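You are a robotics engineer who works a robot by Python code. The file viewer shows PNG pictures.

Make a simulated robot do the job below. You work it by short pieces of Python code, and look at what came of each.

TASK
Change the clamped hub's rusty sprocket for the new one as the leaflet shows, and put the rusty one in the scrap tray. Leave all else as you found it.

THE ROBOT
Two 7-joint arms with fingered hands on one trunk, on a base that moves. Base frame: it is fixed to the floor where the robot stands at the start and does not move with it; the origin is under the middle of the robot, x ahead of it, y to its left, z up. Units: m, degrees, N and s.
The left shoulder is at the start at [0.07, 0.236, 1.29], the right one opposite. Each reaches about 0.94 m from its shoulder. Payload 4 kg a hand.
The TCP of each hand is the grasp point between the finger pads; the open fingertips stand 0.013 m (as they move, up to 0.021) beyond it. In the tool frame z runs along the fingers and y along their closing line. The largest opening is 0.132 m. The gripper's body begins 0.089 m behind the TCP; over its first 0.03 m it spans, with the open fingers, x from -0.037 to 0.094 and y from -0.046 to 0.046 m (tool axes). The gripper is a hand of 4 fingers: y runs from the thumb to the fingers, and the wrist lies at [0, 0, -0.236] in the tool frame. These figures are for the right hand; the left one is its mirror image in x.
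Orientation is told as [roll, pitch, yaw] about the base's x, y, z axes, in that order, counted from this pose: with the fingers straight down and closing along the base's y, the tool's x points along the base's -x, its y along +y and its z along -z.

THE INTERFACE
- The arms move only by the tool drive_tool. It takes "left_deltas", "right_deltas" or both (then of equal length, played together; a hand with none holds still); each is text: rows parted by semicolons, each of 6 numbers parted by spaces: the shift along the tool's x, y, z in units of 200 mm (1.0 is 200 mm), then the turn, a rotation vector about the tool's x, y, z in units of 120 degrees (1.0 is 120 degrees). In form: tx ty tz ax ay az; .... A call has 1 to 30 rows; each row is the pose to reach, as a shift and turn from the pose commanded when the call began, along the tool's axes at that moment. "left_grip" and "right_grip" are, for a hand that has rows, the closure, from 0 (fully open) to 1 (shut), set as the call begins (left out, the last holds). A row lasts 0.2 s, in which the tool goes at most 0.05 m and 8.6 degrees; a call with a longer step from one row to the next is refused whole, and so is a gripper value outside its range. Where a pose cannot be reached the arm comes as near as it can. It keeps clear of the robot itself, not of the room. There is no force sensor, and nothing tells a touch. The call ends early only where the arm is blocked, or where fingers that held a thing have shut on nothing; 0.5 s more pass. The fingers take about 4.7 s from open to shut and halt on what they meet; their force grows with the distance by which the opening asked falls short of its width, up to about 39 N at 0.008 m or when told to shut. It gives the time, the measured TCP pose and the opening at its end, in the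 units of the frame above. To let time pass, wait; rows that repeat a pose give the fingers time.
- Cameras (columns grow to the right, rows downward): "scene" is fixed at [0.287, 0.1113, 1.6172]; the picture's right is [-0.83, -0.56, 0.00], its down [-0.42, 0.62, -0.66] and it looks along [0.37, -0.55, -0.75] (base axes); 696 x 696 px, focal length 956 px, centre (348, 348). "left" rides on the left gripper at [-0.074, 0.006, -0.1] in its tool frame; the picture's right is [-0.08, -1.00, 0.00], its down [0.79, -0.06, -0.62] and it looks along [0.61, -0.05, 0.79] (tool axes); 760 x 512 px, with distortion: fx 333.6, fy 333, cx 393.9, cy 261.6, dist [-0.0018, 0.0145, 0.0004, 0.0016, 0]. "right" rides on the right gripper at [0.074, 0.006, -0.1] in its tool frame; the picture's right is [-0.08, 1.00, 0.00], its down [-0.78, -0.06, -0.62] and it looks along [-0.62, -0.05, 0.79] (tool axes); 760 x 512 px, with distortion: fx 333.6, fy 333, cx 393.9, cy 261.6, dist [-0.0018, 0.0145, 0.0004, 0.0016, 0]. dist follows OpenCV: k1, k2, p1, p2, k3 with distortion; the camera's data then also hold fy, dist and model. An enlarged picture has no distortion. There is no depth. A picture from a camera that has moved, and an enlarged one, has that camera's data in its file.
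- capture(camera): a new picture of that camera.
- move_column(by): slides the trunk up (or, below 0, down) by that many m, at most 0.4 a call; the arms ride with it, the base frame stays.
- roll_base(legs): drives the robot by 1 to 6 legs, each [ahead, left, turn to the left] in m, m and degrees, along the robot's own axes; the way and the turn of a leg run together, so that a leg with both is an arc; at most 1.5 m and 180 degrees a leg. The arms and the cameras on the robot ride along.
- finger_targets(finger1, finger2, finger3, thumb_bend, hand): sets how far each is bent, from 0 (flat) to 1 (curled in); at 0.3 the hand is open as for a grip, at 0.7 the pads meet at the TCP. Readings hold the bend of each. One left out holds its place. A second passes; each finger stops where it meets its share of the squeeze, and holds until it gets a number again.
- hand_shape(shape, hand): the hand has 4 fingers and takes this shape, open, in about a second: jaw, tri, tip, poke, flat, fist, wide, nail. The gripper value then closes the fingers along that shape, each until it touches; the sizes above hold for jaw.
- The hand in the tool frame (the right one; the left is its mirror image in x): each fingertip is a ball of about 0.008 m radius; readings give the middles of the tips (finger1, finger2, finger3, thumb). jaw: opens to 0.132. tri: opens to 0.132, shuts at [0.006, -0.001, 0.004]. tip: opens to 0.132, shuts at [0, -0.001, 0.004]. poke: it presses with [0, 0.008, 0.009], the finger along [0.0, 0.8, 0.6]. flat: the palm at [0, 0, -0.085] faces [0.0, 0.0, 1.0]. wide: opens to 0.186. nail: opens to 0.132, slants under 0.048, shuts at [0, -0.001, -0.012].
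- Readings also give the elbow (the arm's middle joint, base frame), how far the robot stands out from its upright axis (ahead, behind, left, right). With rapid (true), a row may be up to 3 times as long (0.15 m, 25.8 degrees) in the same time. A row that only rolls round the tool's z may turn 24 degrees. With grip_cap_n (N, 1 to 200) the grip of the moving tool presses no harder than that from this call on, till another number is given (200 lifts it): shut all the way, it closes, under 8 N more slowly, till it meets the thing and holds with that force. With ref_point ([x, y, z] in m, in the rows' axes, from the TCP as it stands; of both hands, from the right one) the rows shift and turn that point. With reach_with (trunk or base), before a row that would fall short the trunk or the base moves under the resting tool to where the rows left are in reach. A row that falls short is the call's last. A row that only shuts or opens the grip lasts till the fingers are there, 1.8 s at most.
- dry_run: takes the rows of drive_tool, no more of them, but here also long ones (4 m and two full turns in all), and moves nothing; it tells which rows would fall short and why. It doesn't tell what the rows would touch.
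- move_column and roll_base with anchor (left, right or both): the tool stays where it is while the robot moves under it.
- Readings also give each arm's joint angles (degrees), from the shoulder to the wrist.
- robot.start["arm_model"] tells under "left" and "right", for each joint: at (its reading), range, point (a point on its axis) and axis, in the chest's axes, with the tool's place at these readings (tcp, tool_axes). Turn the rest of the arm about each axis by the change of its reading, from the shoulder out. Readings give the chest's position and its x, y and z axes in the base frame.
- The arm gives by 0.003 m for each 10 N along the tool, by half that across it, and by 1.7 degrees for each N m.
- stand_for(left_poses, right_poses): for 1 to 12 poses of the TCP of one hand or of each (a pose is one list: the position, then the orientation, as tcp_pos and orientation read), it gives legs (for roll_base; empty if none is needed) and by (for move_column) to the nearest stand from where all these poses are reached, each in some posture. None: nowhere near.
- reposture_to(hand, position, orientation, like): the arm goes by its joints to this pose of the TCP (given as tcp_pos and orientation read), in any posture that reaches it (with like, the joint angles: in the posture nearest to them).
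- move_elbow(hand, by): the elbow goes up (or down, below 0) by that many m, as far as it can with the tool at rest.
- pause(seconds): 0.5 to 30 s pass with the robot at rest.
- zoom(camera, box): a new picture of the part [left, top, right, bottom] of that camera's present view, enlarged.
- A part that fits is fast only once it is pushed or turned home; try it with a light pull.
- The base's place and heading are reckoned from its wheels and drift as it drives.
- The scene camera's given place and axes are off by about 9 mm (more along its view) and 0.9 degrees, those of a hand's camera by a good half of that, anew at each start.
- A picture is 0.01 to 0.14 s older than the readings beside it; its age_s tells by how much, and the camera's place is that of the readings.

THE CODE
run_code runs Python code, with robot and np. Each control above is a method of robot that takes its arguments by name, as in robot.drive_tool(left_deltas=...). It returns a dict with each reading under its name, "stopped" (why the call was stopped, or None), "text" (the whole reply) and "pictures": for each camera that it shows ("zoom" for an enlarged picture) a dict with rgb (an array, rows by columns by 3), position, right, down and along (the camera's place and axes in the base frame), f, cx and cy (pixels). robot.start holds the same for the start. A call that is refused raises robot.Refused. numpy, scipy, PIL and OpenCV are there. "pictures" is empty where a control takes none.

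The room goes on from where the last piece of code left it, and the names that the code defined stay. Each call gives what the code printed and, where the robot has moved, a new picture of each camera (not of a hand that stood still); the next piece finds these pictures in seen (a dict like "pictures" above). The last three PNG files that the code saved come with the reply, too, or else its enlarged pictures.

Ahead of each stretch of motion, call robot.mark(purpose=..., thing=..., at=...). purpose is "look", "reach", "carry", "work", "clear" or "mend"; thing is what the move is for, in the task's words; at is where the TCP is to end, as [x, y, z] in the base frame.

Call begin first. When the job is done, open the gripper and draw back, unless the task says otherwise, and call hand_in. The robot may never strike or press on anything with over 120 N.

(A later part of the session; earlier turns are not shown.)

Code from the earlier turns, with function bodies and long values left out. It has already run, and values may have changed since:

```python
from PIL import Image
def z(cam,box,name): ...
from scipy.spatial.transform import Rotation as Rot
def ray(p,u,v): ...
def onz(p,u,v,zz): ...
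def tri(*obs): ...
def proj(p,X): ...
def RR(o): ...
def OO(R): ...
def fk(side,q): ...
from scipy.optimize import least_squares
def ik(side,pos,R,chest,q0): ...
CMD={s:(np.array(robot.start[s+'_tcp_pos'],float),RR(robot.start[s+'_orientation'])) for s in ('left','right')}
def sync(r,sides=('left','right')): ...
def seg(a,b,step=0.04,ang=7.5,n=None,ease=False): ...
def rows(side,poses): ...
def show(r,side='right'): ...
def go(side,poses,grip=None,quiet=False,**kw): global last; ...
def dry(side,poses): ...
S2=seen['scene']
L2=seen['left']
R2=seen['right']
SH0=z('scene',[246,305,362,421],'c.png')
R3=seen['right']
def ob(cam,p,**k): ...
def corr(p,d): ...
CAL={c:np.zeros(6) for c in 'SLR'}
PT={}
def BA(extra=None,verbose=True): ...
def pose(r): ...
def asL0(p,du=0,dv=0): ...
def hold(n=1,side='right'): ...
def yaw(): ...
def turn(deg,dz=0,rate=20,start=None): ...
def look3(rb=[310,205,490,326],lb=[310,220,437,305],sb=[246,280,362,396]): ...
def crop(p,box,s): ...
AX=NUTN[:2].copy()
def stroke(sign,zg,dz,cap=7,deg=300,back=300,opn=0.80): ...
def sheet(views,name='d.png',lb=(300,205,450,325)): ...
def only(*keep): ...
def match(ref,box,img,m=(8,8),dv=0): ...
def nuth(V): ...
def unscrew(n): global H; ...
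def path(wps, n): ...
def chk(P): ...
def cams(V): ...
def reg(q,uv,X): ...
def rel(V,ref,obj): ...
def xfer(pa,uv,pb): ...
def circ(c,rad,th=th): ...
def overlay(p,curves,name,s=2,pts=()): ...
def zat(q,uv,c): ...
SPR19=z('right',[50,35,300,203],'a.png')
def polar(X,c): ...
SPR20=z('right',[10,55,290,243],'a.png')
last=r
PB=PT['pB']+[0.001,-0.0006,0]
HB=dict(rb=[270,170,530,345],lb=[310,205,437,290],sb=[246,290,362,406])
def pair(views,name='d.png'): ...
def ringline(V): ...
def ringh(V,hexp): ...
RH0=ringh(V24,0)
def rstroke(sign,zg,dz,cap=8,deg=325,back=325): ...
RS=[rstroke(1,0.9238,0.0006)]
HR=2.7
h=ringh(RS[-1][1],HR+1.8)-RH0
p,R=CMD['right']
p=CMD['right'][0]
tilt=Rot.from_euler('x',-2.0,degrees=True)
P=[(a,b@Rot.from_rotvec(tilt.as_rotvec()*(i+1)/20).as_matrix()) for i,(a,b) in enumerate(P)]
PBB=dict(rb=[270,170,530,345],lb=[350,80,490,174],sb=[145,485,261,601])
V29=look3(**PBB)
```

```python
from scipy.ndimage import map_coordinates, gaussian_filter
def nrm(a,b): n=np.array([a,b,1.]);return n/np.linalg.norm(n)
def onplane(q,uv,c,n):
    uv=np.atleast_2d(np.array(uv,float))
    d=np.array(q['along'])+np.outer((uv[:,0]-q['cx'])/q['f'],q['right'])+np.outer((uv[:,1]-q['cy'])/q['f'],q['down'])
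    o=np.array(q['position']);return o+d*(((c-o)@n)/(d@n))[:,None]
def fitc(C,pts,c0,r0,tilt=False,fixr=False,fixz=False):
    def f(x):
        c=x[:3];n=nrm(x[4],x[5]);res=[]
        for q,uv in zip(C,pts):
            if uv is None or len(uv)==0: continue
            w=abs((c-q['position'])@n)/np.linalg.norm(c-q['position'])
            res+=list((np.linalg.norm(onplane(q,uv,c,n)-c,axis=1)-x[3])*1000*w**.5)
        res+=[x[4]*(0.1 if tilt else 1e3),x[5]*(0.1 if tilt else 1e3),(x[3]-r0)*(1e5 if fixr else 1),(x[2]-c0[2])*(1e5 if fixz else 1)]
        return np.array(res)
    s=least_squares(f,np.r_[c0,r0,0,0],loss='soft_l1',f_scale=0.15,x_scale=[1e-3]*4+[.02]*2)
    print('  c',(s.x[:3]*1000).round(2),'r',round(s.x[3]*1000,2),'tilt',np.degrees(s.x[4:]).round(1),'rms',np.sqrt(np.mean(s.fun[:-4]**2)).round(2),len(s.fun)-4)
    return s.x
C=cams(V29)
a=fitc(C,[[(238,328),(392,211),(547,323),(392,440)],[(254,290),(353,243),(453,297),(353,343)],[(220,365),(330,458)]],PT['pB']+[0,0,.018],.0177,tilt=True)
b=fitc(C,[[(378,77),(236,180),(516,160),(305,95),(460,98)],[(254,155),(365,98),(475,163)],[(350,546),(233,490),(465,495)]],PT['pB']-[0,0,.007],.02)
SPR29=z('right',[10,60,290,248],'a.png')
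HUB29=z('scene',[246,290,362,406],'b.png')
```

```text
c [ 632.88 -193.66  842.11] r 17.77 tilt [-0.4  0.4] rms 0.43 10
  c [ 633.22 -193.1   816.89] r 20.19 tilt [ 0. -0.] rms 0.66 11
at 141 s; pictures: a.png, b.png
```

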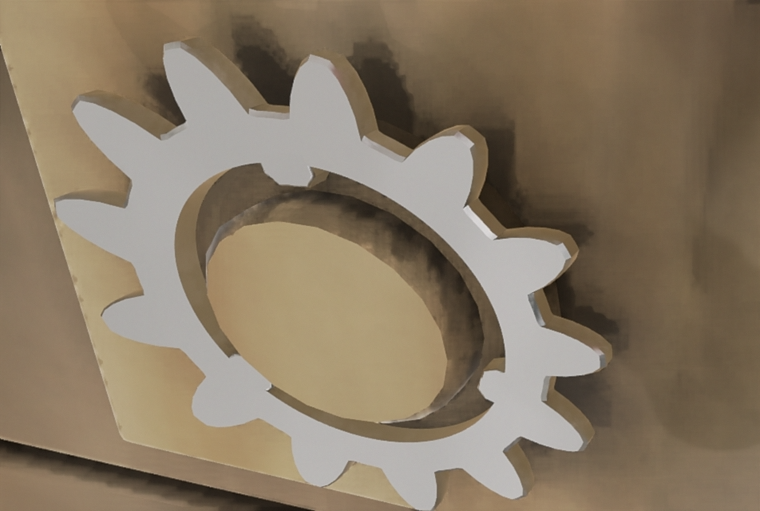

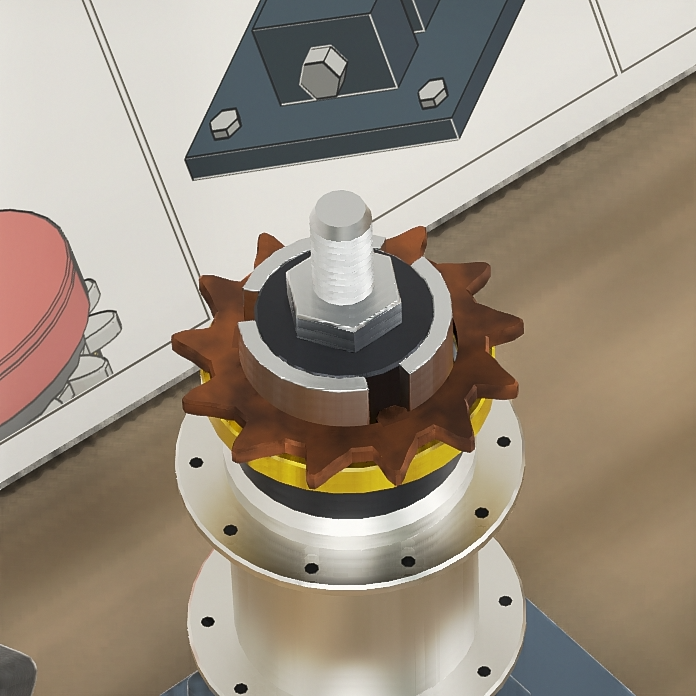

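```python
p,R=CMD['right']
pt=p+[0.0004,0.0005,0]
RPEG=(pt-[0,0,0.016],R)
r=go('right',[(pt-[0,0,h],R) for h in (0.005,0.010,0.014,0.016)])
V30=look3(**PBB)
```

```text
t 142.6 stopped None pos [0.6325, -0.1934, 0.811] ori [2.0, 0.0, 100.0] open 0.0401 
  bend [0.27, 0.62, 0.25, 0.45] tips [[0.0233, 0.0786, 0.0049], [-0.0005, 0.029, -0.0105], [-0.0228, 0.0791, 0.0036], [0.0, -0.0288, -0.0135]] 
  q [84.2, 4.5, -112.7, 83.2, -66.9, -1.5, -20.7] cmd [ 0.6346 -0.1934  0.812 ] [  2.   0. 100.] chest [0.1594, -0.2043, 1.2881]
at 143 s; pictures: scene, right, a.png, b.png, c.png
```

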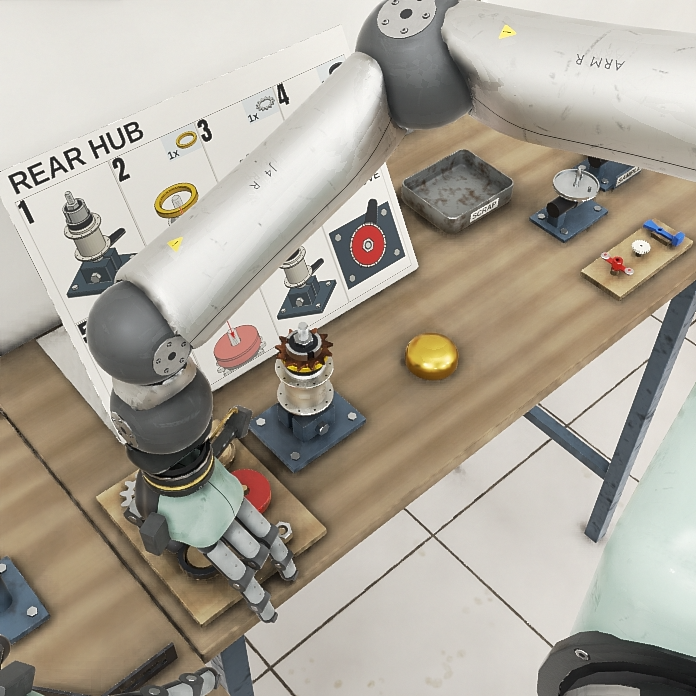

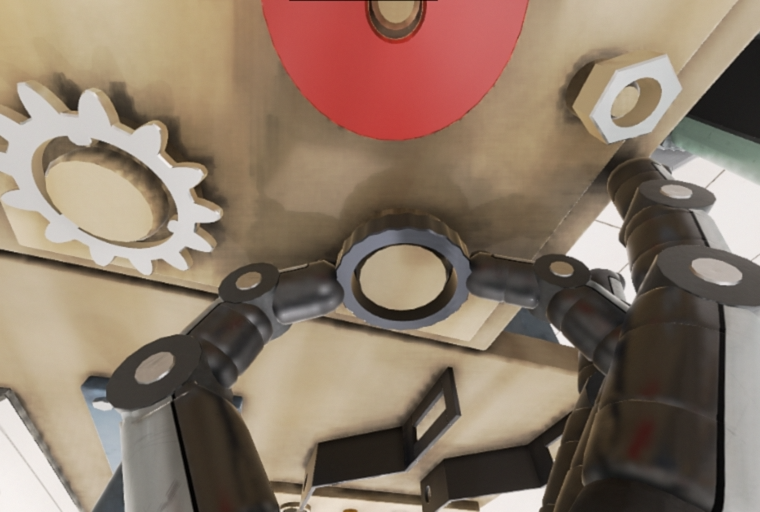

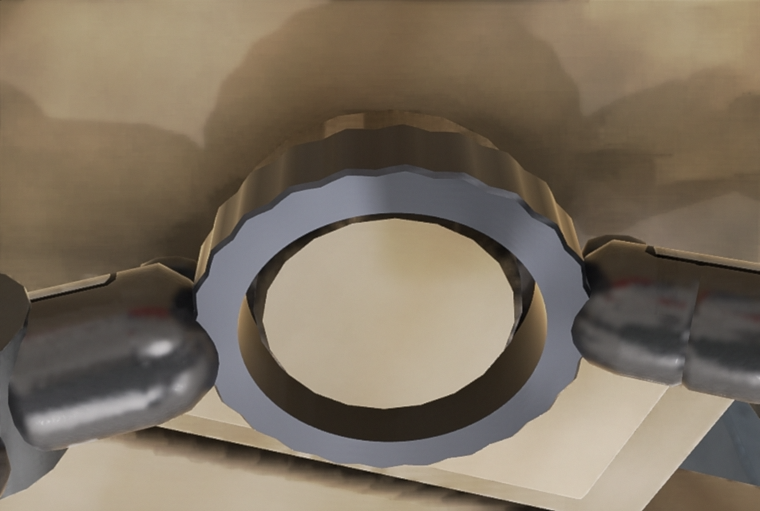

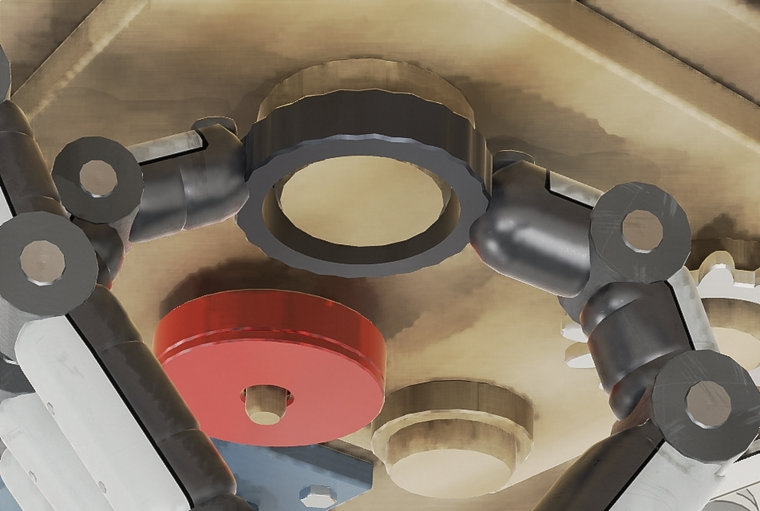

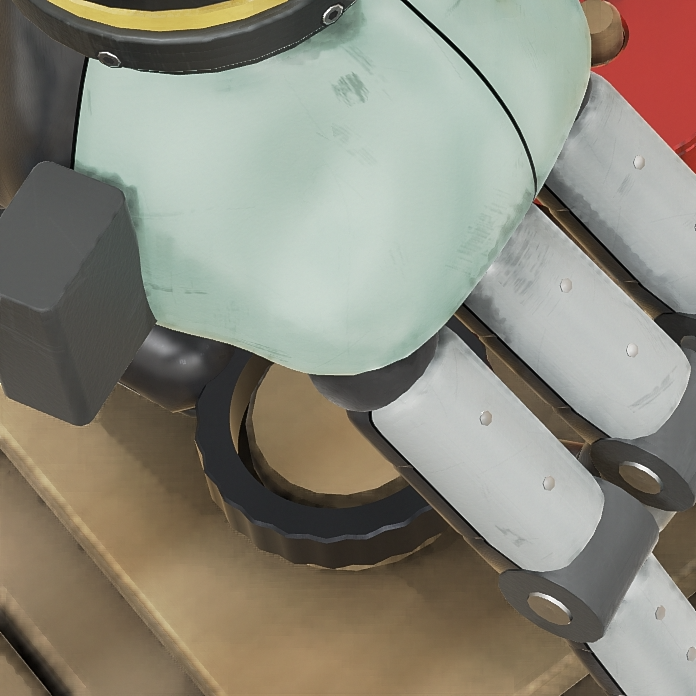

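```python
p,R=CMD['right']
robot.mark(purpose='clear',thing='black lockring',at=[p[0],p[1],0.89])
P=hold(1)+seg(CMD['right'],(p+[0,0,0.02],R),n=2)
P+=seg(P[-1],(p+[0,-0.005,0.08],RR([0,0,103])),n=2)
r=go('right',P,grip=0.632,grip_cap_n=20,quiet=True)
robot.mark(purpose='reach',thing='rusty sprocket',at=[*AX,0.9282])
r=robot.hand_shape(shape='jaw',hand='right')
p=CMD['right'][0]
P=path([(0,*p,103),(4,p[0]+0.005,p[1]-0.06,0.975,112),(7,p[0]+0.014,p[1]-0.15,0.988,120),(10,*AX,0.978,122),(13,*AX,0.942,122),(15,*AX,0.9282,122)],15)
print(chk(P))
r=go('right',P,grip=0.47)
V31=look3(**HB)
```

```text
(np.float64(0.035), np.float64(3.1))
t 149.3 stopped None pos [0.6522, -0.3848, 0.9267] ori [0.0, 0.1, 122.1] open 0.0701 
  bend [0.49, 0.49, 0.49, 0.49] tips [[0.0232, 0.0433, 0.0058], [0.0006, 0.0419, 0.0061], [-0.0233, 0.0432, 0.0061], [-0.0001, -0.045, 0.0041]] 
  q [104.1, 34.2, -118.4, 107.7, -67.1, 4.9, -50.5] cmd [ 0.6521 -0.3852  0.9282] [  0.   0. 122.] chest [0.159, -0.2057, 1.2887]
at 149 s; pictures: scene, right, a.png, b.png, c.png
```

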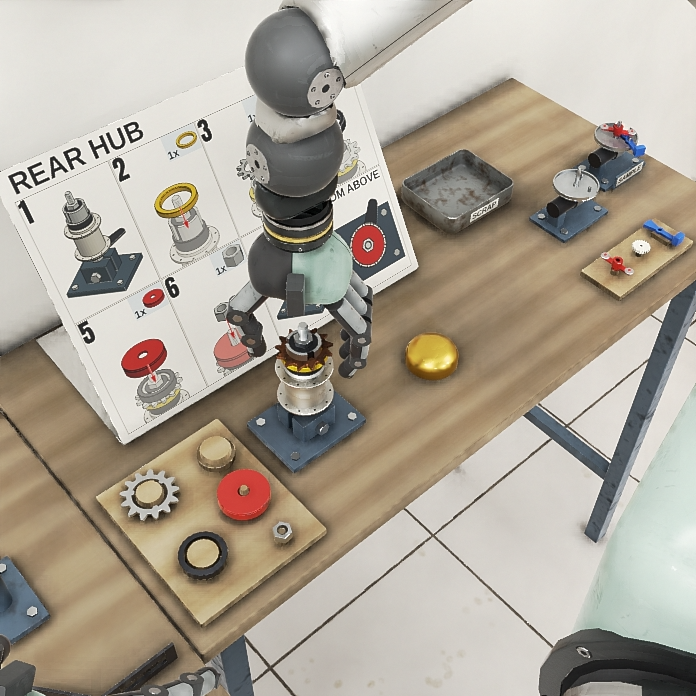

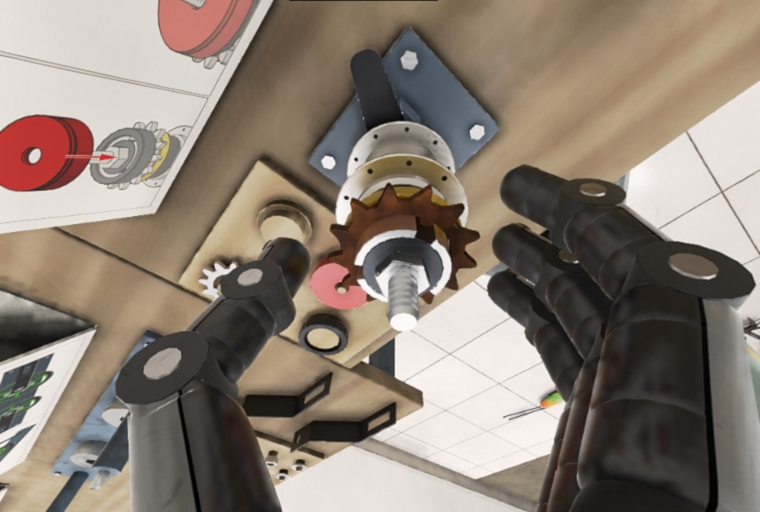

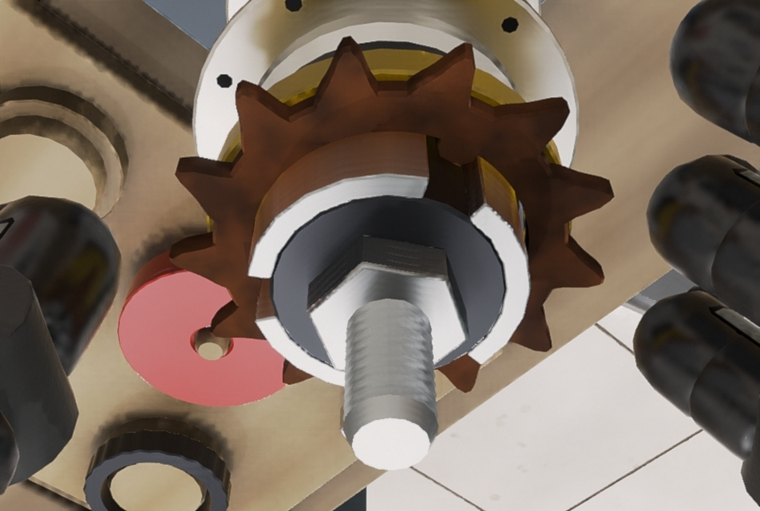

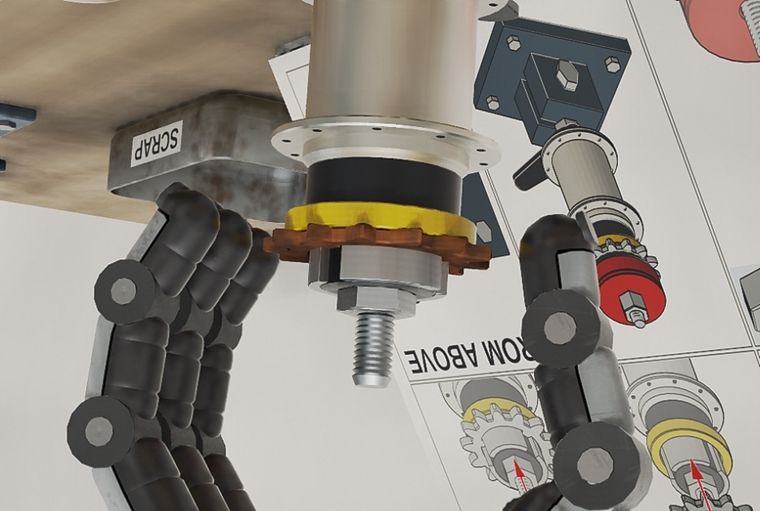

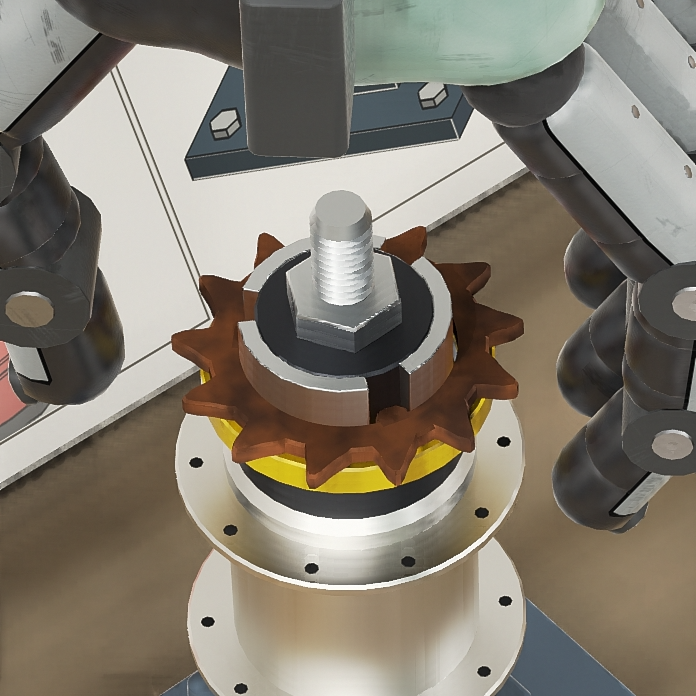

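```python
p,R=CMD['right']
r=go('right',[(p+[0,0,0.0015],R)],grip=0.52,quiet=True)
r=go('right',hold(1),grip=1.0,grip_cap_n=8)
V32=look3(**HB)
```

```text
t 151.9 stopped None pos [0.6513, -0.3865, 0.9297] ori [-0.1, 0.1, 122.1] open 0.0467 
  bend [0.59, 0.54, 0.59, 0.54] tips [[0.0236, 0.0255, 0.0056], [-0.0001, 0.0342, 0.0054], [-0.0227, 0.0257, 0.006], [-0.0004, -0.0355, 0.0046]] 
  q [104.4, 34.5, -118.3, 107.9, -67.3, 5.1, -50.6] cmd [ 0.6521 -0.3852  0.9297] [  0.   0. 122.] chest [0.1589, -0.2057, 1.2887]
at 152 s; pictures: scene, right, a.png, b.png, c.png
```

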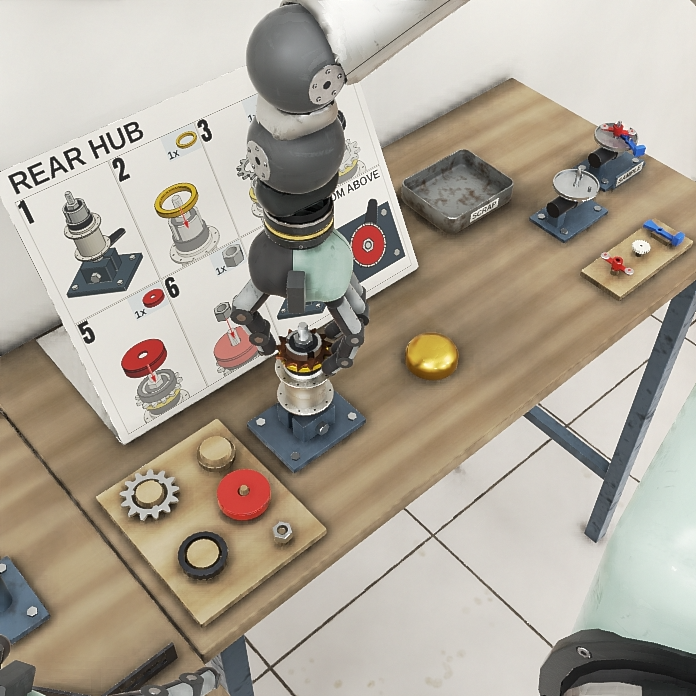

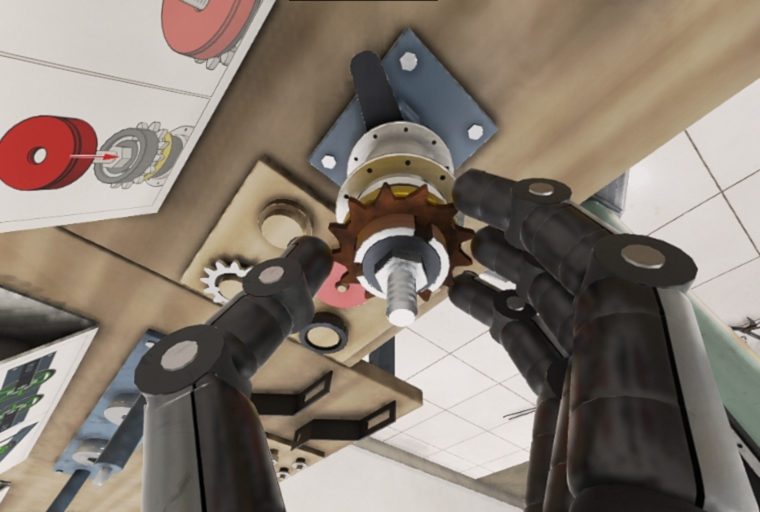

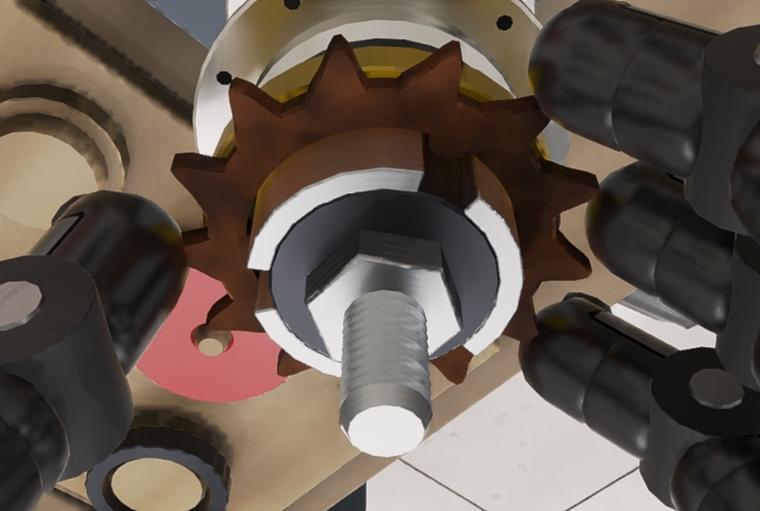

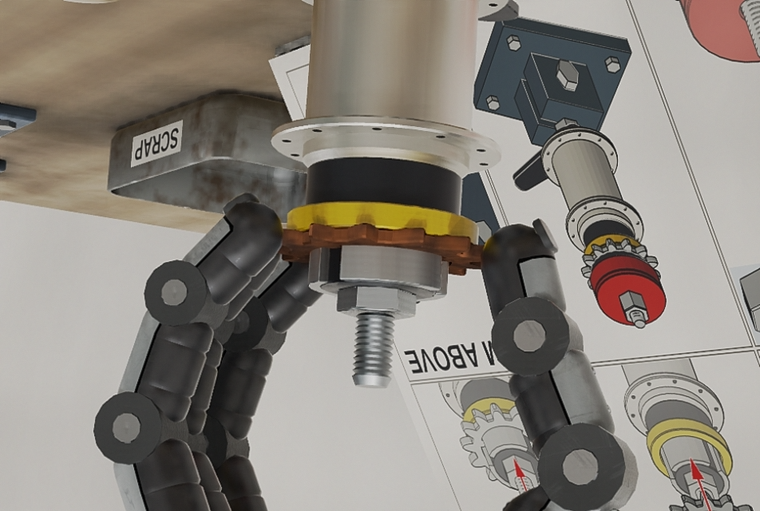

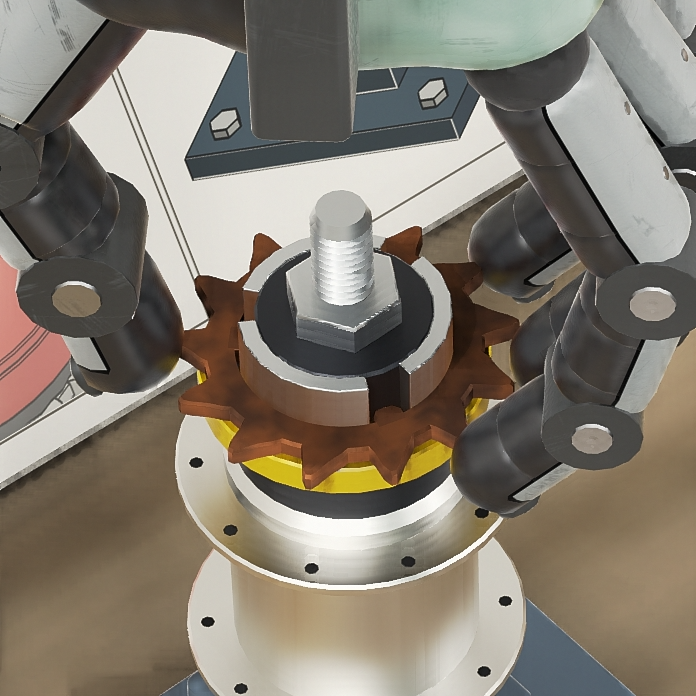

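```python
qS=corr(S2,CAL['S']);qR=corr(R2,CAL['R'])
for n,a,b in [('FL',(451,218),(455,237)),('FR',(513,181),(346,224)),('BR',(464,149),(340,295)),('BL',(402,184),(437,308))]:
    print(n,tri((qS,*a),(qR,*b)))
robot.mark(purpose='carry',thing='rusty sprocket',at=[0.71,-0.80,0.82])
p,R=CMD['right']
r=go('right',[(p+[0,0,h],R) for h in (0.002,0.005,0.009,0.015)])
V33=look3(**HB)
```

```text
FL (array([ 0.6759, -0.7324,  0.8255]), [0.006958818327623392, 0.006958818327623452])
FR (array([ 0.6489, -0.8453,  0.8249]), [0.005133489131061461, 0.005133489131061283])
BR (array([ 0.7403, -0.868 ,  0.8276]), [0.0002834792357540208, 0.00028347923575432665])
BL (array([ 0.7671, -0.752 ,  0.8318]), [2.363660378332588e-05, 2.3636603783186868e-05])
t 153.1 stopped None pos [0.6527, -0.3849, 0.9456] ori [-0.1, 0.1, 122.1] open 0.0468 
  bend [0.59, 0.54, 0.59, 0.54] tips [[0.0236, 0.0255, 0.0056], [-0.0003, 0.0341, 0.0047], [-0.0226, 0.0255, 0.0058], [0.0002, -0.0359, 0.0033]] 
  q [105.8, 34.8, -117.4, 108.7, -68.6, 6.4, -50.2] cmd [ 0.6521 -0.3852  0.9447] [  0.   0. 122.] chest [0.1588, -0.2057, 1.2887]
at 153 s; pictures: scene, right, a.png, b.png, c.png
```

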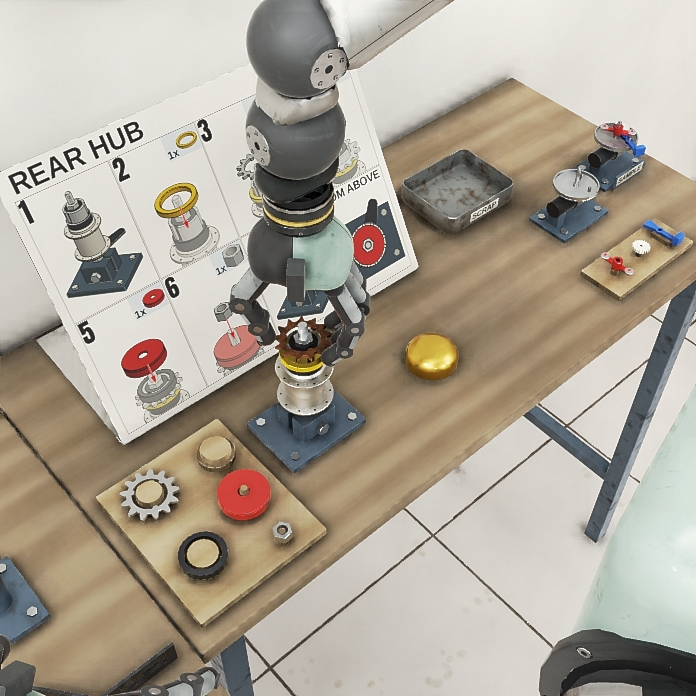

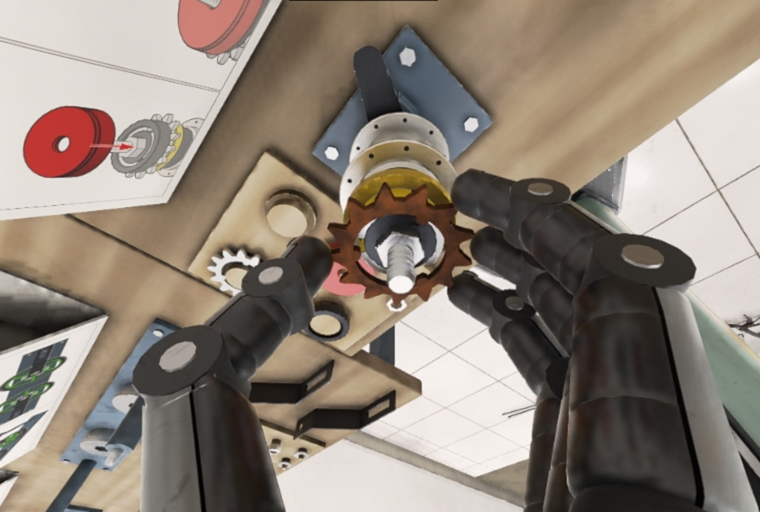

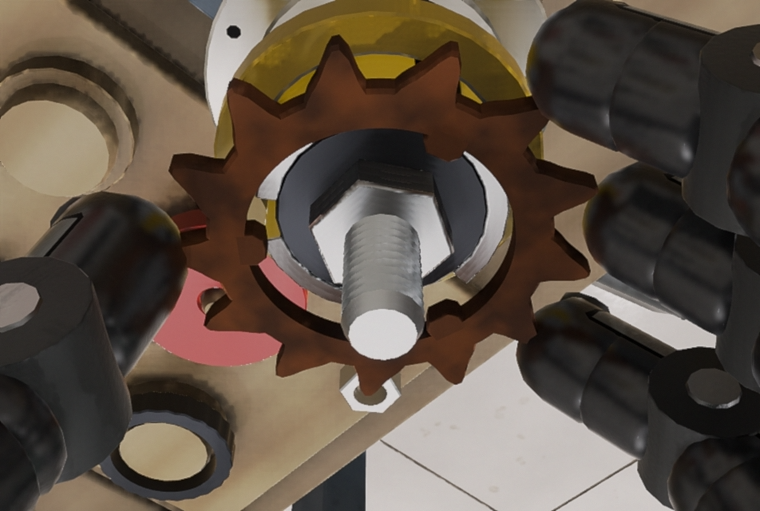

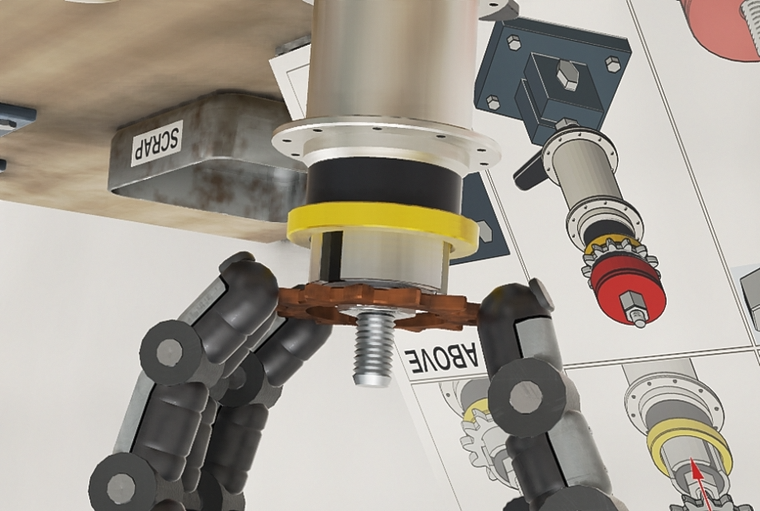

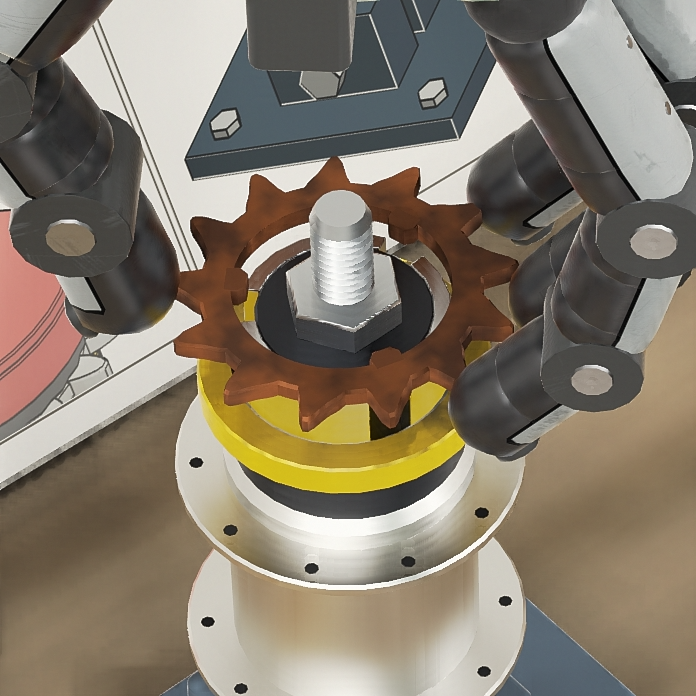

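```python
p=CMD['right'][0]
TR=np.array([0.706,-0.804])
P=path([(0,*p,122),(3,p[0],p[1],0.982,118),(7,0.635,-0.48,0.985,88),(12,0.645,-0.67,0.965,47),(16,0.69,-0.785,0.915,14),(20,*TR,0.865,-12),(21,*TR,0.858,-14)],21)
print(chk(P))
d=robot.dry_run(right_deltas=rows('right',P+[(np.array([*TR,0.82]),P[-1][1])]))['text'];print(d)
if 'every row' in d:
    r=go('right',P)
    TRS=z('scene',[385,105,535,255],'a.png')
    HUB34=z('scene',[246,290,362,406],'b.png')
    HUBL34=z('left',[310,205,437,290],'c.png')
```

```text
(np.float64(0.042), np.float64(9.1))
every row is in reach
right fingertips at the last pose, as now bent (base frame): [[0.691, -0.773, 0.815], [0.715, -0.771, 0.815], [0.736, -0.784, 0.814], [0.698, -0.839, 0.817]]
Traceback (most recent call last):
  File "code63", line 8, in <module>
    r=go('right',P)
  File "code7", line 27, in go
    r=robot.drive_tool(**a,**kw); last=r
Refused: row 6 steps farther than a row can; nothing moved
at 153 s; pictures: scene
```

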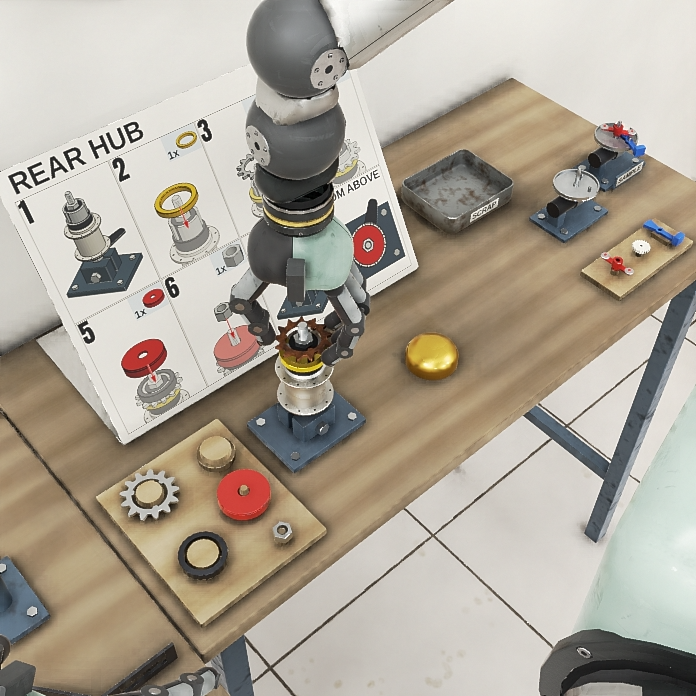

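```python
def apath(w,n):
    while True:
        P=path(w,n);a,b=chk(P)
        if a<0.047 and b<8.4: return P
        n+=1
P=apath([(0,*p,122),(3,p[0],p[1],0.982,118),(7,0.635,-0.48,0.985,88),(12,0.645,-0.67,0.965,47),(16,0.69,-0.785,0.915,14),(20,*TR,0.865,-12),(21,*TR,0.858,-14)],21)
print(len(P))
r=go('right',P)
TRS=z('scene',[385,105,535,255],'a.png')
HUB34=z('scene',[246,290,362,406],'b.png')
HUBL34=z('left',[310,205,437,290],'c.png')
```

```text
24
t 158.9 stopped None pos [0.7067, -0.8035, 0.8569] ori [0.1, -0.2, -13.6] open 0.0468 
  bend [0.59, 0.54, 0.59, 0.54] tips [[0.0236, 0.0255, 0.0056], [-0.0003, 0.0341, 0.0047], [-0.0226, 0.0255, 0.0058], [0.0002, -0.0359, 0.0033]] 
  q [89.3, 54.3, -120.1, 49.8, -65.1, 18.9, 13.4] cmd [ 0.706 -0.804  0.858] [  0.   0. -14.] chest [0.1589, -0.2067, 1.2882]
at 159 s; pictures: scene, right, a.png, b.png, c.png
```

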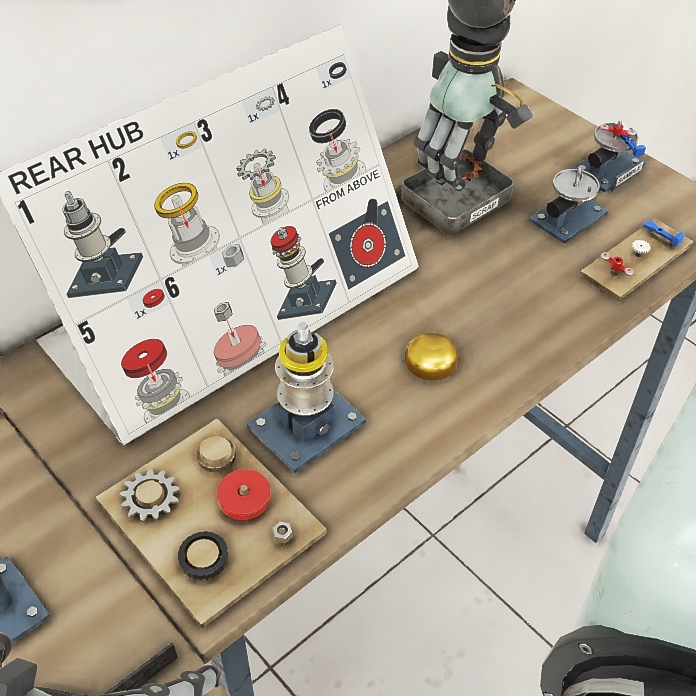

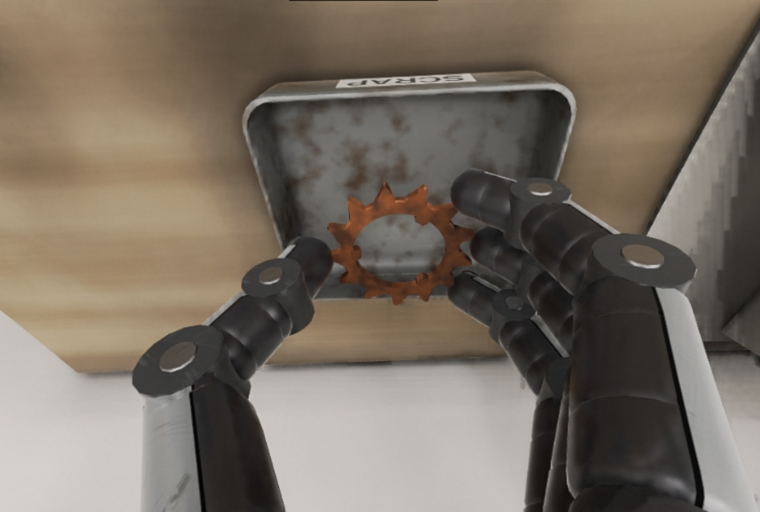

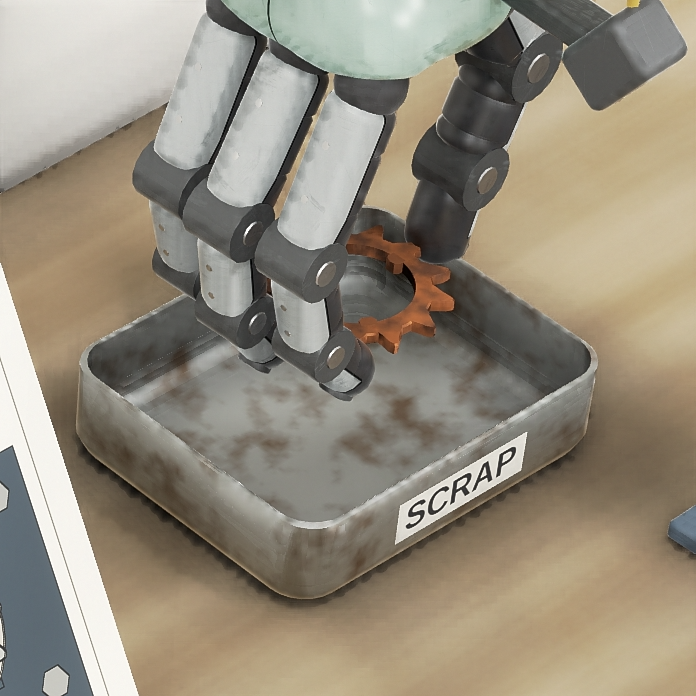

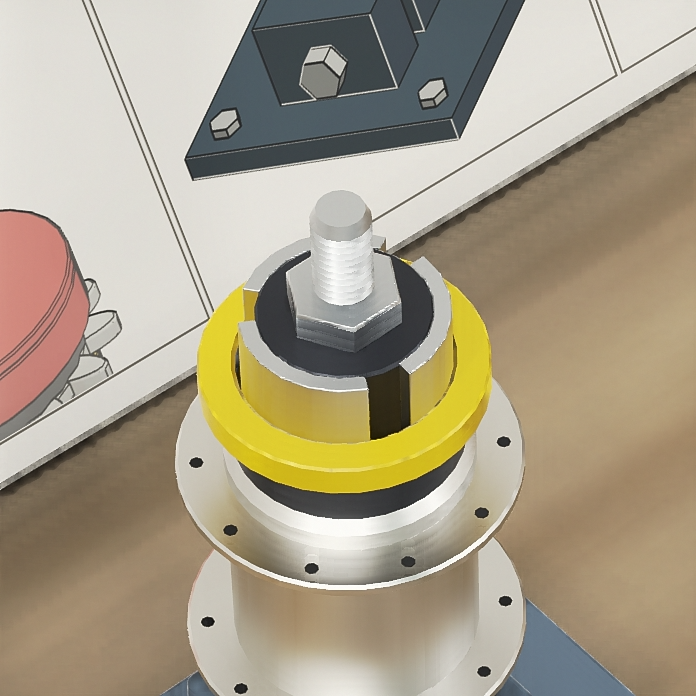

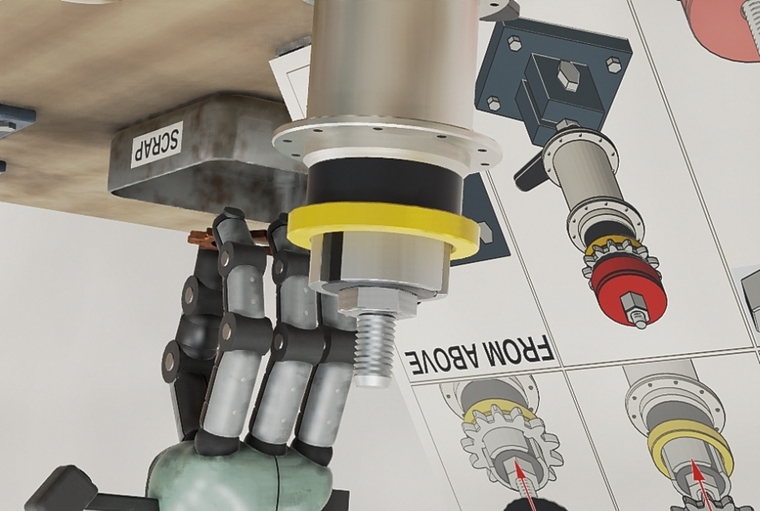

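```python
RW34=seen['right'];qR=corr(RW34,CAL['R']);qS=corr(TRS,CAL['S'])
print('label',tri((qR,475,81),(qS,399,507)),tri((qR,336,88),(qS,527,432)))
pp,Rr=pose(last)
for zz in (0.826,0.83):
    print(zz,[(Rr.T@(onz(qR,u,v,zz)-pp)*1000).round(0)[:2] for u,v in [(260,180),(281,245),(562,160),(400,92),(340,298)]])
print('tray foot',onz(qR,400,77,0.80),tri((qR,400,77),(qS,470,520)))
# hub grooves
c=PT['axle']
qH=reg(corr(HUB34,CAL['S']),xfer(SH0,(341,119),HUB34),c)
qL=corr(asL0(HUBL34,-1.5,-0.3),CAL['L'])
print('driver top',zat(qL,(377.5,287),c),'yellow top',zat(qL,(383,242),c),'axle',zat(qL,(372,385.5),c))
# new sprocket
SN=z('scene',[92,437,208,553],'a.png')
LN=z('left',[420,95,547,180],'b.png')
Image.fromarray(crop(HUB34,(220,215,470,415),4)).save('c.png')
```

```text
label (array([ 0.6667, -0.7616,  0.8223]), [0.0012358346114424257, 0.0012358346114422708]) (array([ 0.6528, -0.8084,  0.824 ]), [0.0009138175992116848, 0.0009138175992114024])
0.826 [array([ 21., -55.]), array([-12., -56.]), array([20., 66.]), array([49.,  4.]), array([-49., -35.])]
0.83 [array([ 23., -53.]), array([ -9., -54.]), array([22., 64.]), array([50.,  4.]), array([-45., -34.])]
tray foot [ 0.6596 -0.7874  0.8   ] (array([ 0.6583, -0.7874,  0.8044]), [0.0005955033670142371, 0.0005955033670141509])
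driver top [ 0.6529 -0.3848  0.933 ] yellow top [ 0.6535 -0.3847  0.9215] axle [ 0.6531 -0.3848  0.9579]
at 159 s; pictures: a.png, b.png, c.png
```

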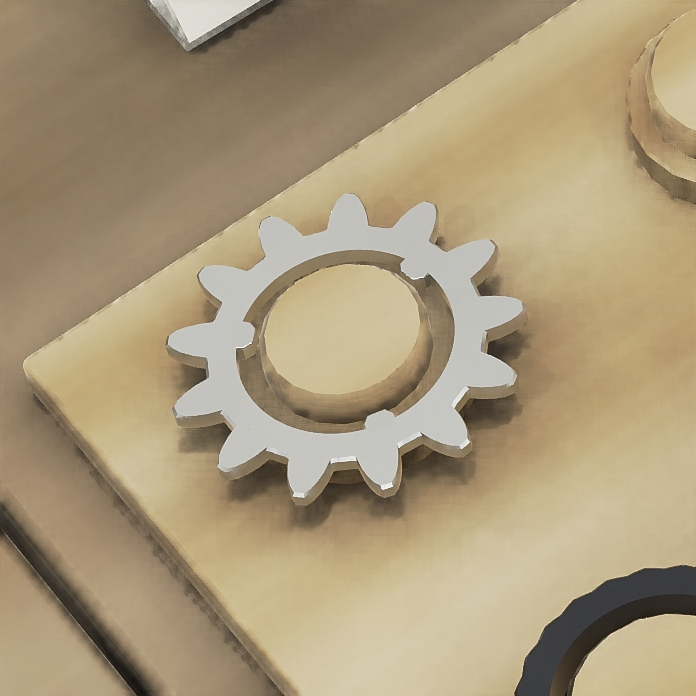

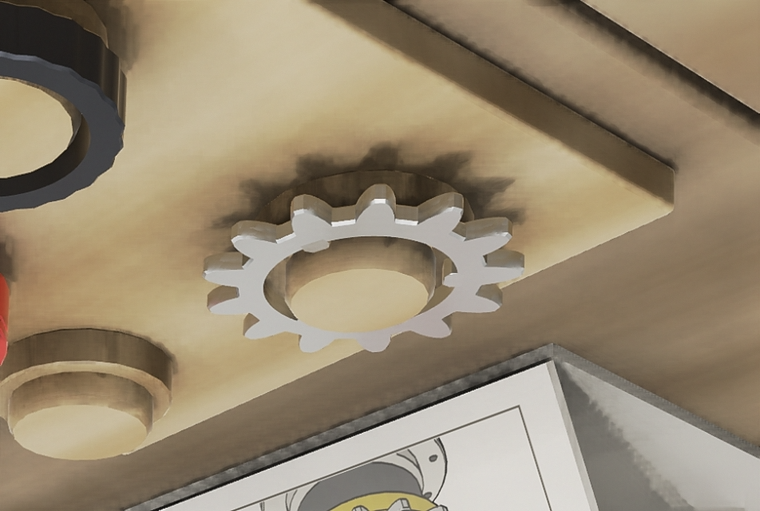

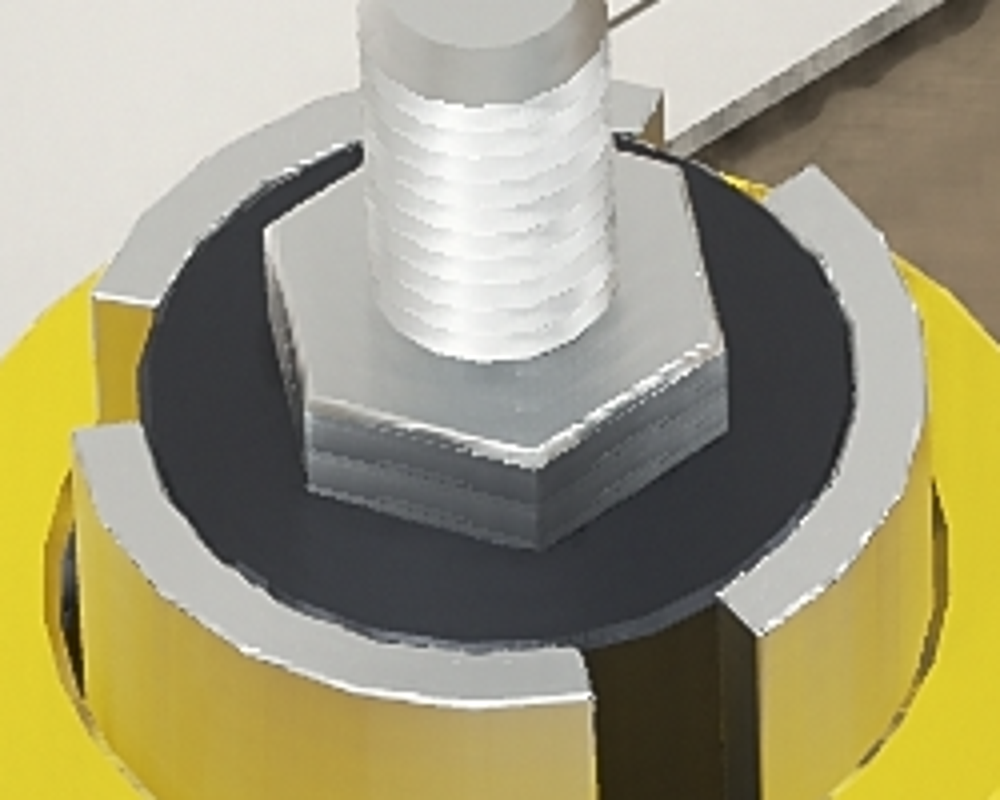

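```python
qS=corr(SN,CAL['S']);qL=corr(asL0(LN,-1.5,-0.3),CAL['L'])
tS=[(347,194),(430,203),(494,243),(524,306),(515,378),(466,444),(387,486),(299,493),(221,466),(174,410),(166,341),(200,271),(263,217)]
q29=corr(SPR29,CAL['R']);q20=corr(SPR20,CAL['R']);q19=corr(SPR19,CAL['R'])
a=fitc([qS,qL,q29,q20,q19],[[(350,250),(455,330),(335,434),(235,360)],[(263,283),(362,235),(458,293),(360,335)],[(175,240),(250,163),(506,350),(415,442)],[(255,147),(500,340),(410,432),(177,215)],[(320,143),(532,325),(440,421),(244,215)]],PT['pnew']-[0,0,.003],.0177)
T=[onz(qS,u,v,a[2]) for u,v in tS];cN=np.mean(T,0);print(cN)
an,rad=polar(T,cN);print(an.round(1),(an%(360/13)).round(1),rad.round(1))
print('tabs',polar([onz(qS,u,v,a[2]) for u,v in [(253,335),(409,273),(377,412)]],cN))
G=[onz(qH,220+(u+.5)/4-.5,215+(v+.5)/4-.5,0.933) for u,v in [(93,292),(73,433),(592,697),(762,634),(814,165),(663,89)]]
cG=np.mean(G,0);print(cG,polar(G,cG))
print('board top',tri((qS,24,362),(qL,674,209)))
```

```text
c [ 720.05 -215.52  820.07] r 17.74 tilt [-0.  0.] rms 0.95 20
[ 0.7206 -0.2147  0.8201]
[ -48.1  -76.4 -104.4 -131.8 -159.1  173.3  145.5  117.6   89.4   61.7   34.9    7.1  -20.3] [7.2 6.6 6.4 6.6 7.  7.1 7.  6.9 6.3 6.3 7.2 7.1 7.4] [29.3 29.2 29.4 29.5 29.6 29.7 29.5 29.1 29.3 29.4 29.5 29.4 29.8]
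tabs (array([ 30.576 , -88.7604, 151.9432]), array([15.417 , 15.9466, 15.3214]))
[ 0.6532 -0.3852  0.933 ] (array([  18.3601,   43.8908,  138.6914,  163.7923, -101.4971,  -76.3591]), array([17.3717, 17.3884, 17.3315, 17.3223, 17.3159, 17.3229]))
board top (array([ 0.7687, -0.1856,  0.8082]), [0.0002452260853056888, 0.00024522608530597477])
at 159 s; pictures: none, as the robot has not moved
```

```python
qS2=corr(S2,CAL['S']);qL2=corr(L2,CAL['L'])
BL=tri((qS2,122,444),(qL2,515,155))[0];TRc=tri((qS2,342,25),(qL2,399,318))[0];BR=tri((qS2,418,268),(corr(R3,CAL['R']),274,245))[0]
nL=np.cross(BR-BL,TRc-BL);nL/=np.linalg.norm(nL);nL*=np.sign(nL[2]);print(BL,BR,TRc,nL)
RN=RR([1.5,0,124.6]);NEWP=np.array([cN[0]+0.0012,cN[1]-0.0003,0.8245])
print('camera to leaflet',(NEWP+RN@[0.11,0,-0.085]-BL)@nL)
p,R=CMD['right']
r=go('right',seg(CMD['right'],(np.array([*TR,0.8235]),R),n=4,ease=True))
robot.mark(purpose='clear',thing='rusty sprocket',at=[*TR,0.88])
r=go('right',hold(1),grip=0.515,grip_cap_n=20,quiet=True)
robot.mark(purpose='reach',thing='new sprocket',at=NEWP.tolist())
p=CMD['right'][0]
P=apath([(0,*p,-14),(3,*TR,0.885,-12),(7,0.65,-0.68,0.975,18),(12,0.645,-0.47,1.0,58),(16,0.685,-0.30,0.99,90),(20,NEWP[0],NEWP[1]-0.003,0.915,120),(23,NEWP[0],NEWP[1],0.85,124.6)],23)
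P=[(a,b@Rot.from_euler('x',-1.5*(i+1)/len(P),degrees=True).as_matrix()) for i,(a,b) in enumerate(P)]
print(len(P),chk(P))
if (NEWP+RN@[0.11,0,-0.085]-BL)@nL>0.025:
    r=go('right',P)
    NB=dict(rb=[270,150,530,325],lb=[405,100,565,207],sb=[92,437,208,553])
    V35=look3(**NB)
```

```text
[ 0.7966 -0.2498  0.804 ] [ 0.6813 -0.659   0.7999] [ 0.8386 -0.7277  1.0432] [-0.7906  0.2171  0.5725]
camera to leaflet 0.056860122505981575
t 160.2 stopped None pos [0.7061, -0.8032, 0.8216] ori [0.1, -0.1, -13.7] open 0.0468 
  bend [0.59, 0.54, 0.59, 0.54] tips [[0.0236, 0.0255, 0.0056], [-0.0003, 0.0341, 0.0047], [-0.0226, 0.0255, 0.0058], [0.0002, -0.0359, 0.0033]] 
  q [84.1, 52.2, -119.5, 46.0, -61.2, 20.1, 13.6] cmd [ 0.706  -0.804   0.8235] [  0.   0. -14.] chest [0.1588, -0.2067, 1.2882]
27 (np.float64(0.043), np.float64(8.1))
t 168.0 stopped None pos [0.7234, -0.2143, 0.8501] ori [1.6, -0.2, 124.9] open 0.064 
  bend [0.51, 0.51, 0.51, 0.5] tips [[0.0228, 0.0401, 0.0052], [0.0, 0.0396, 0.0053], [-0.0229, 0.0397, 0.0054], [0.0002, -0.0423, 0.0037]] 
  q [95.7, -1.0, -127.0, 71.3, -56.9, 17.7, -49.8] cmd [ 0.7218 -0.215   0.85  ] [  1.5   0.  124.6] chest [0.158, -0.2049, 1.2893]
at 168 s; pictures: scene, right, a.png, b.png, c.png
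```

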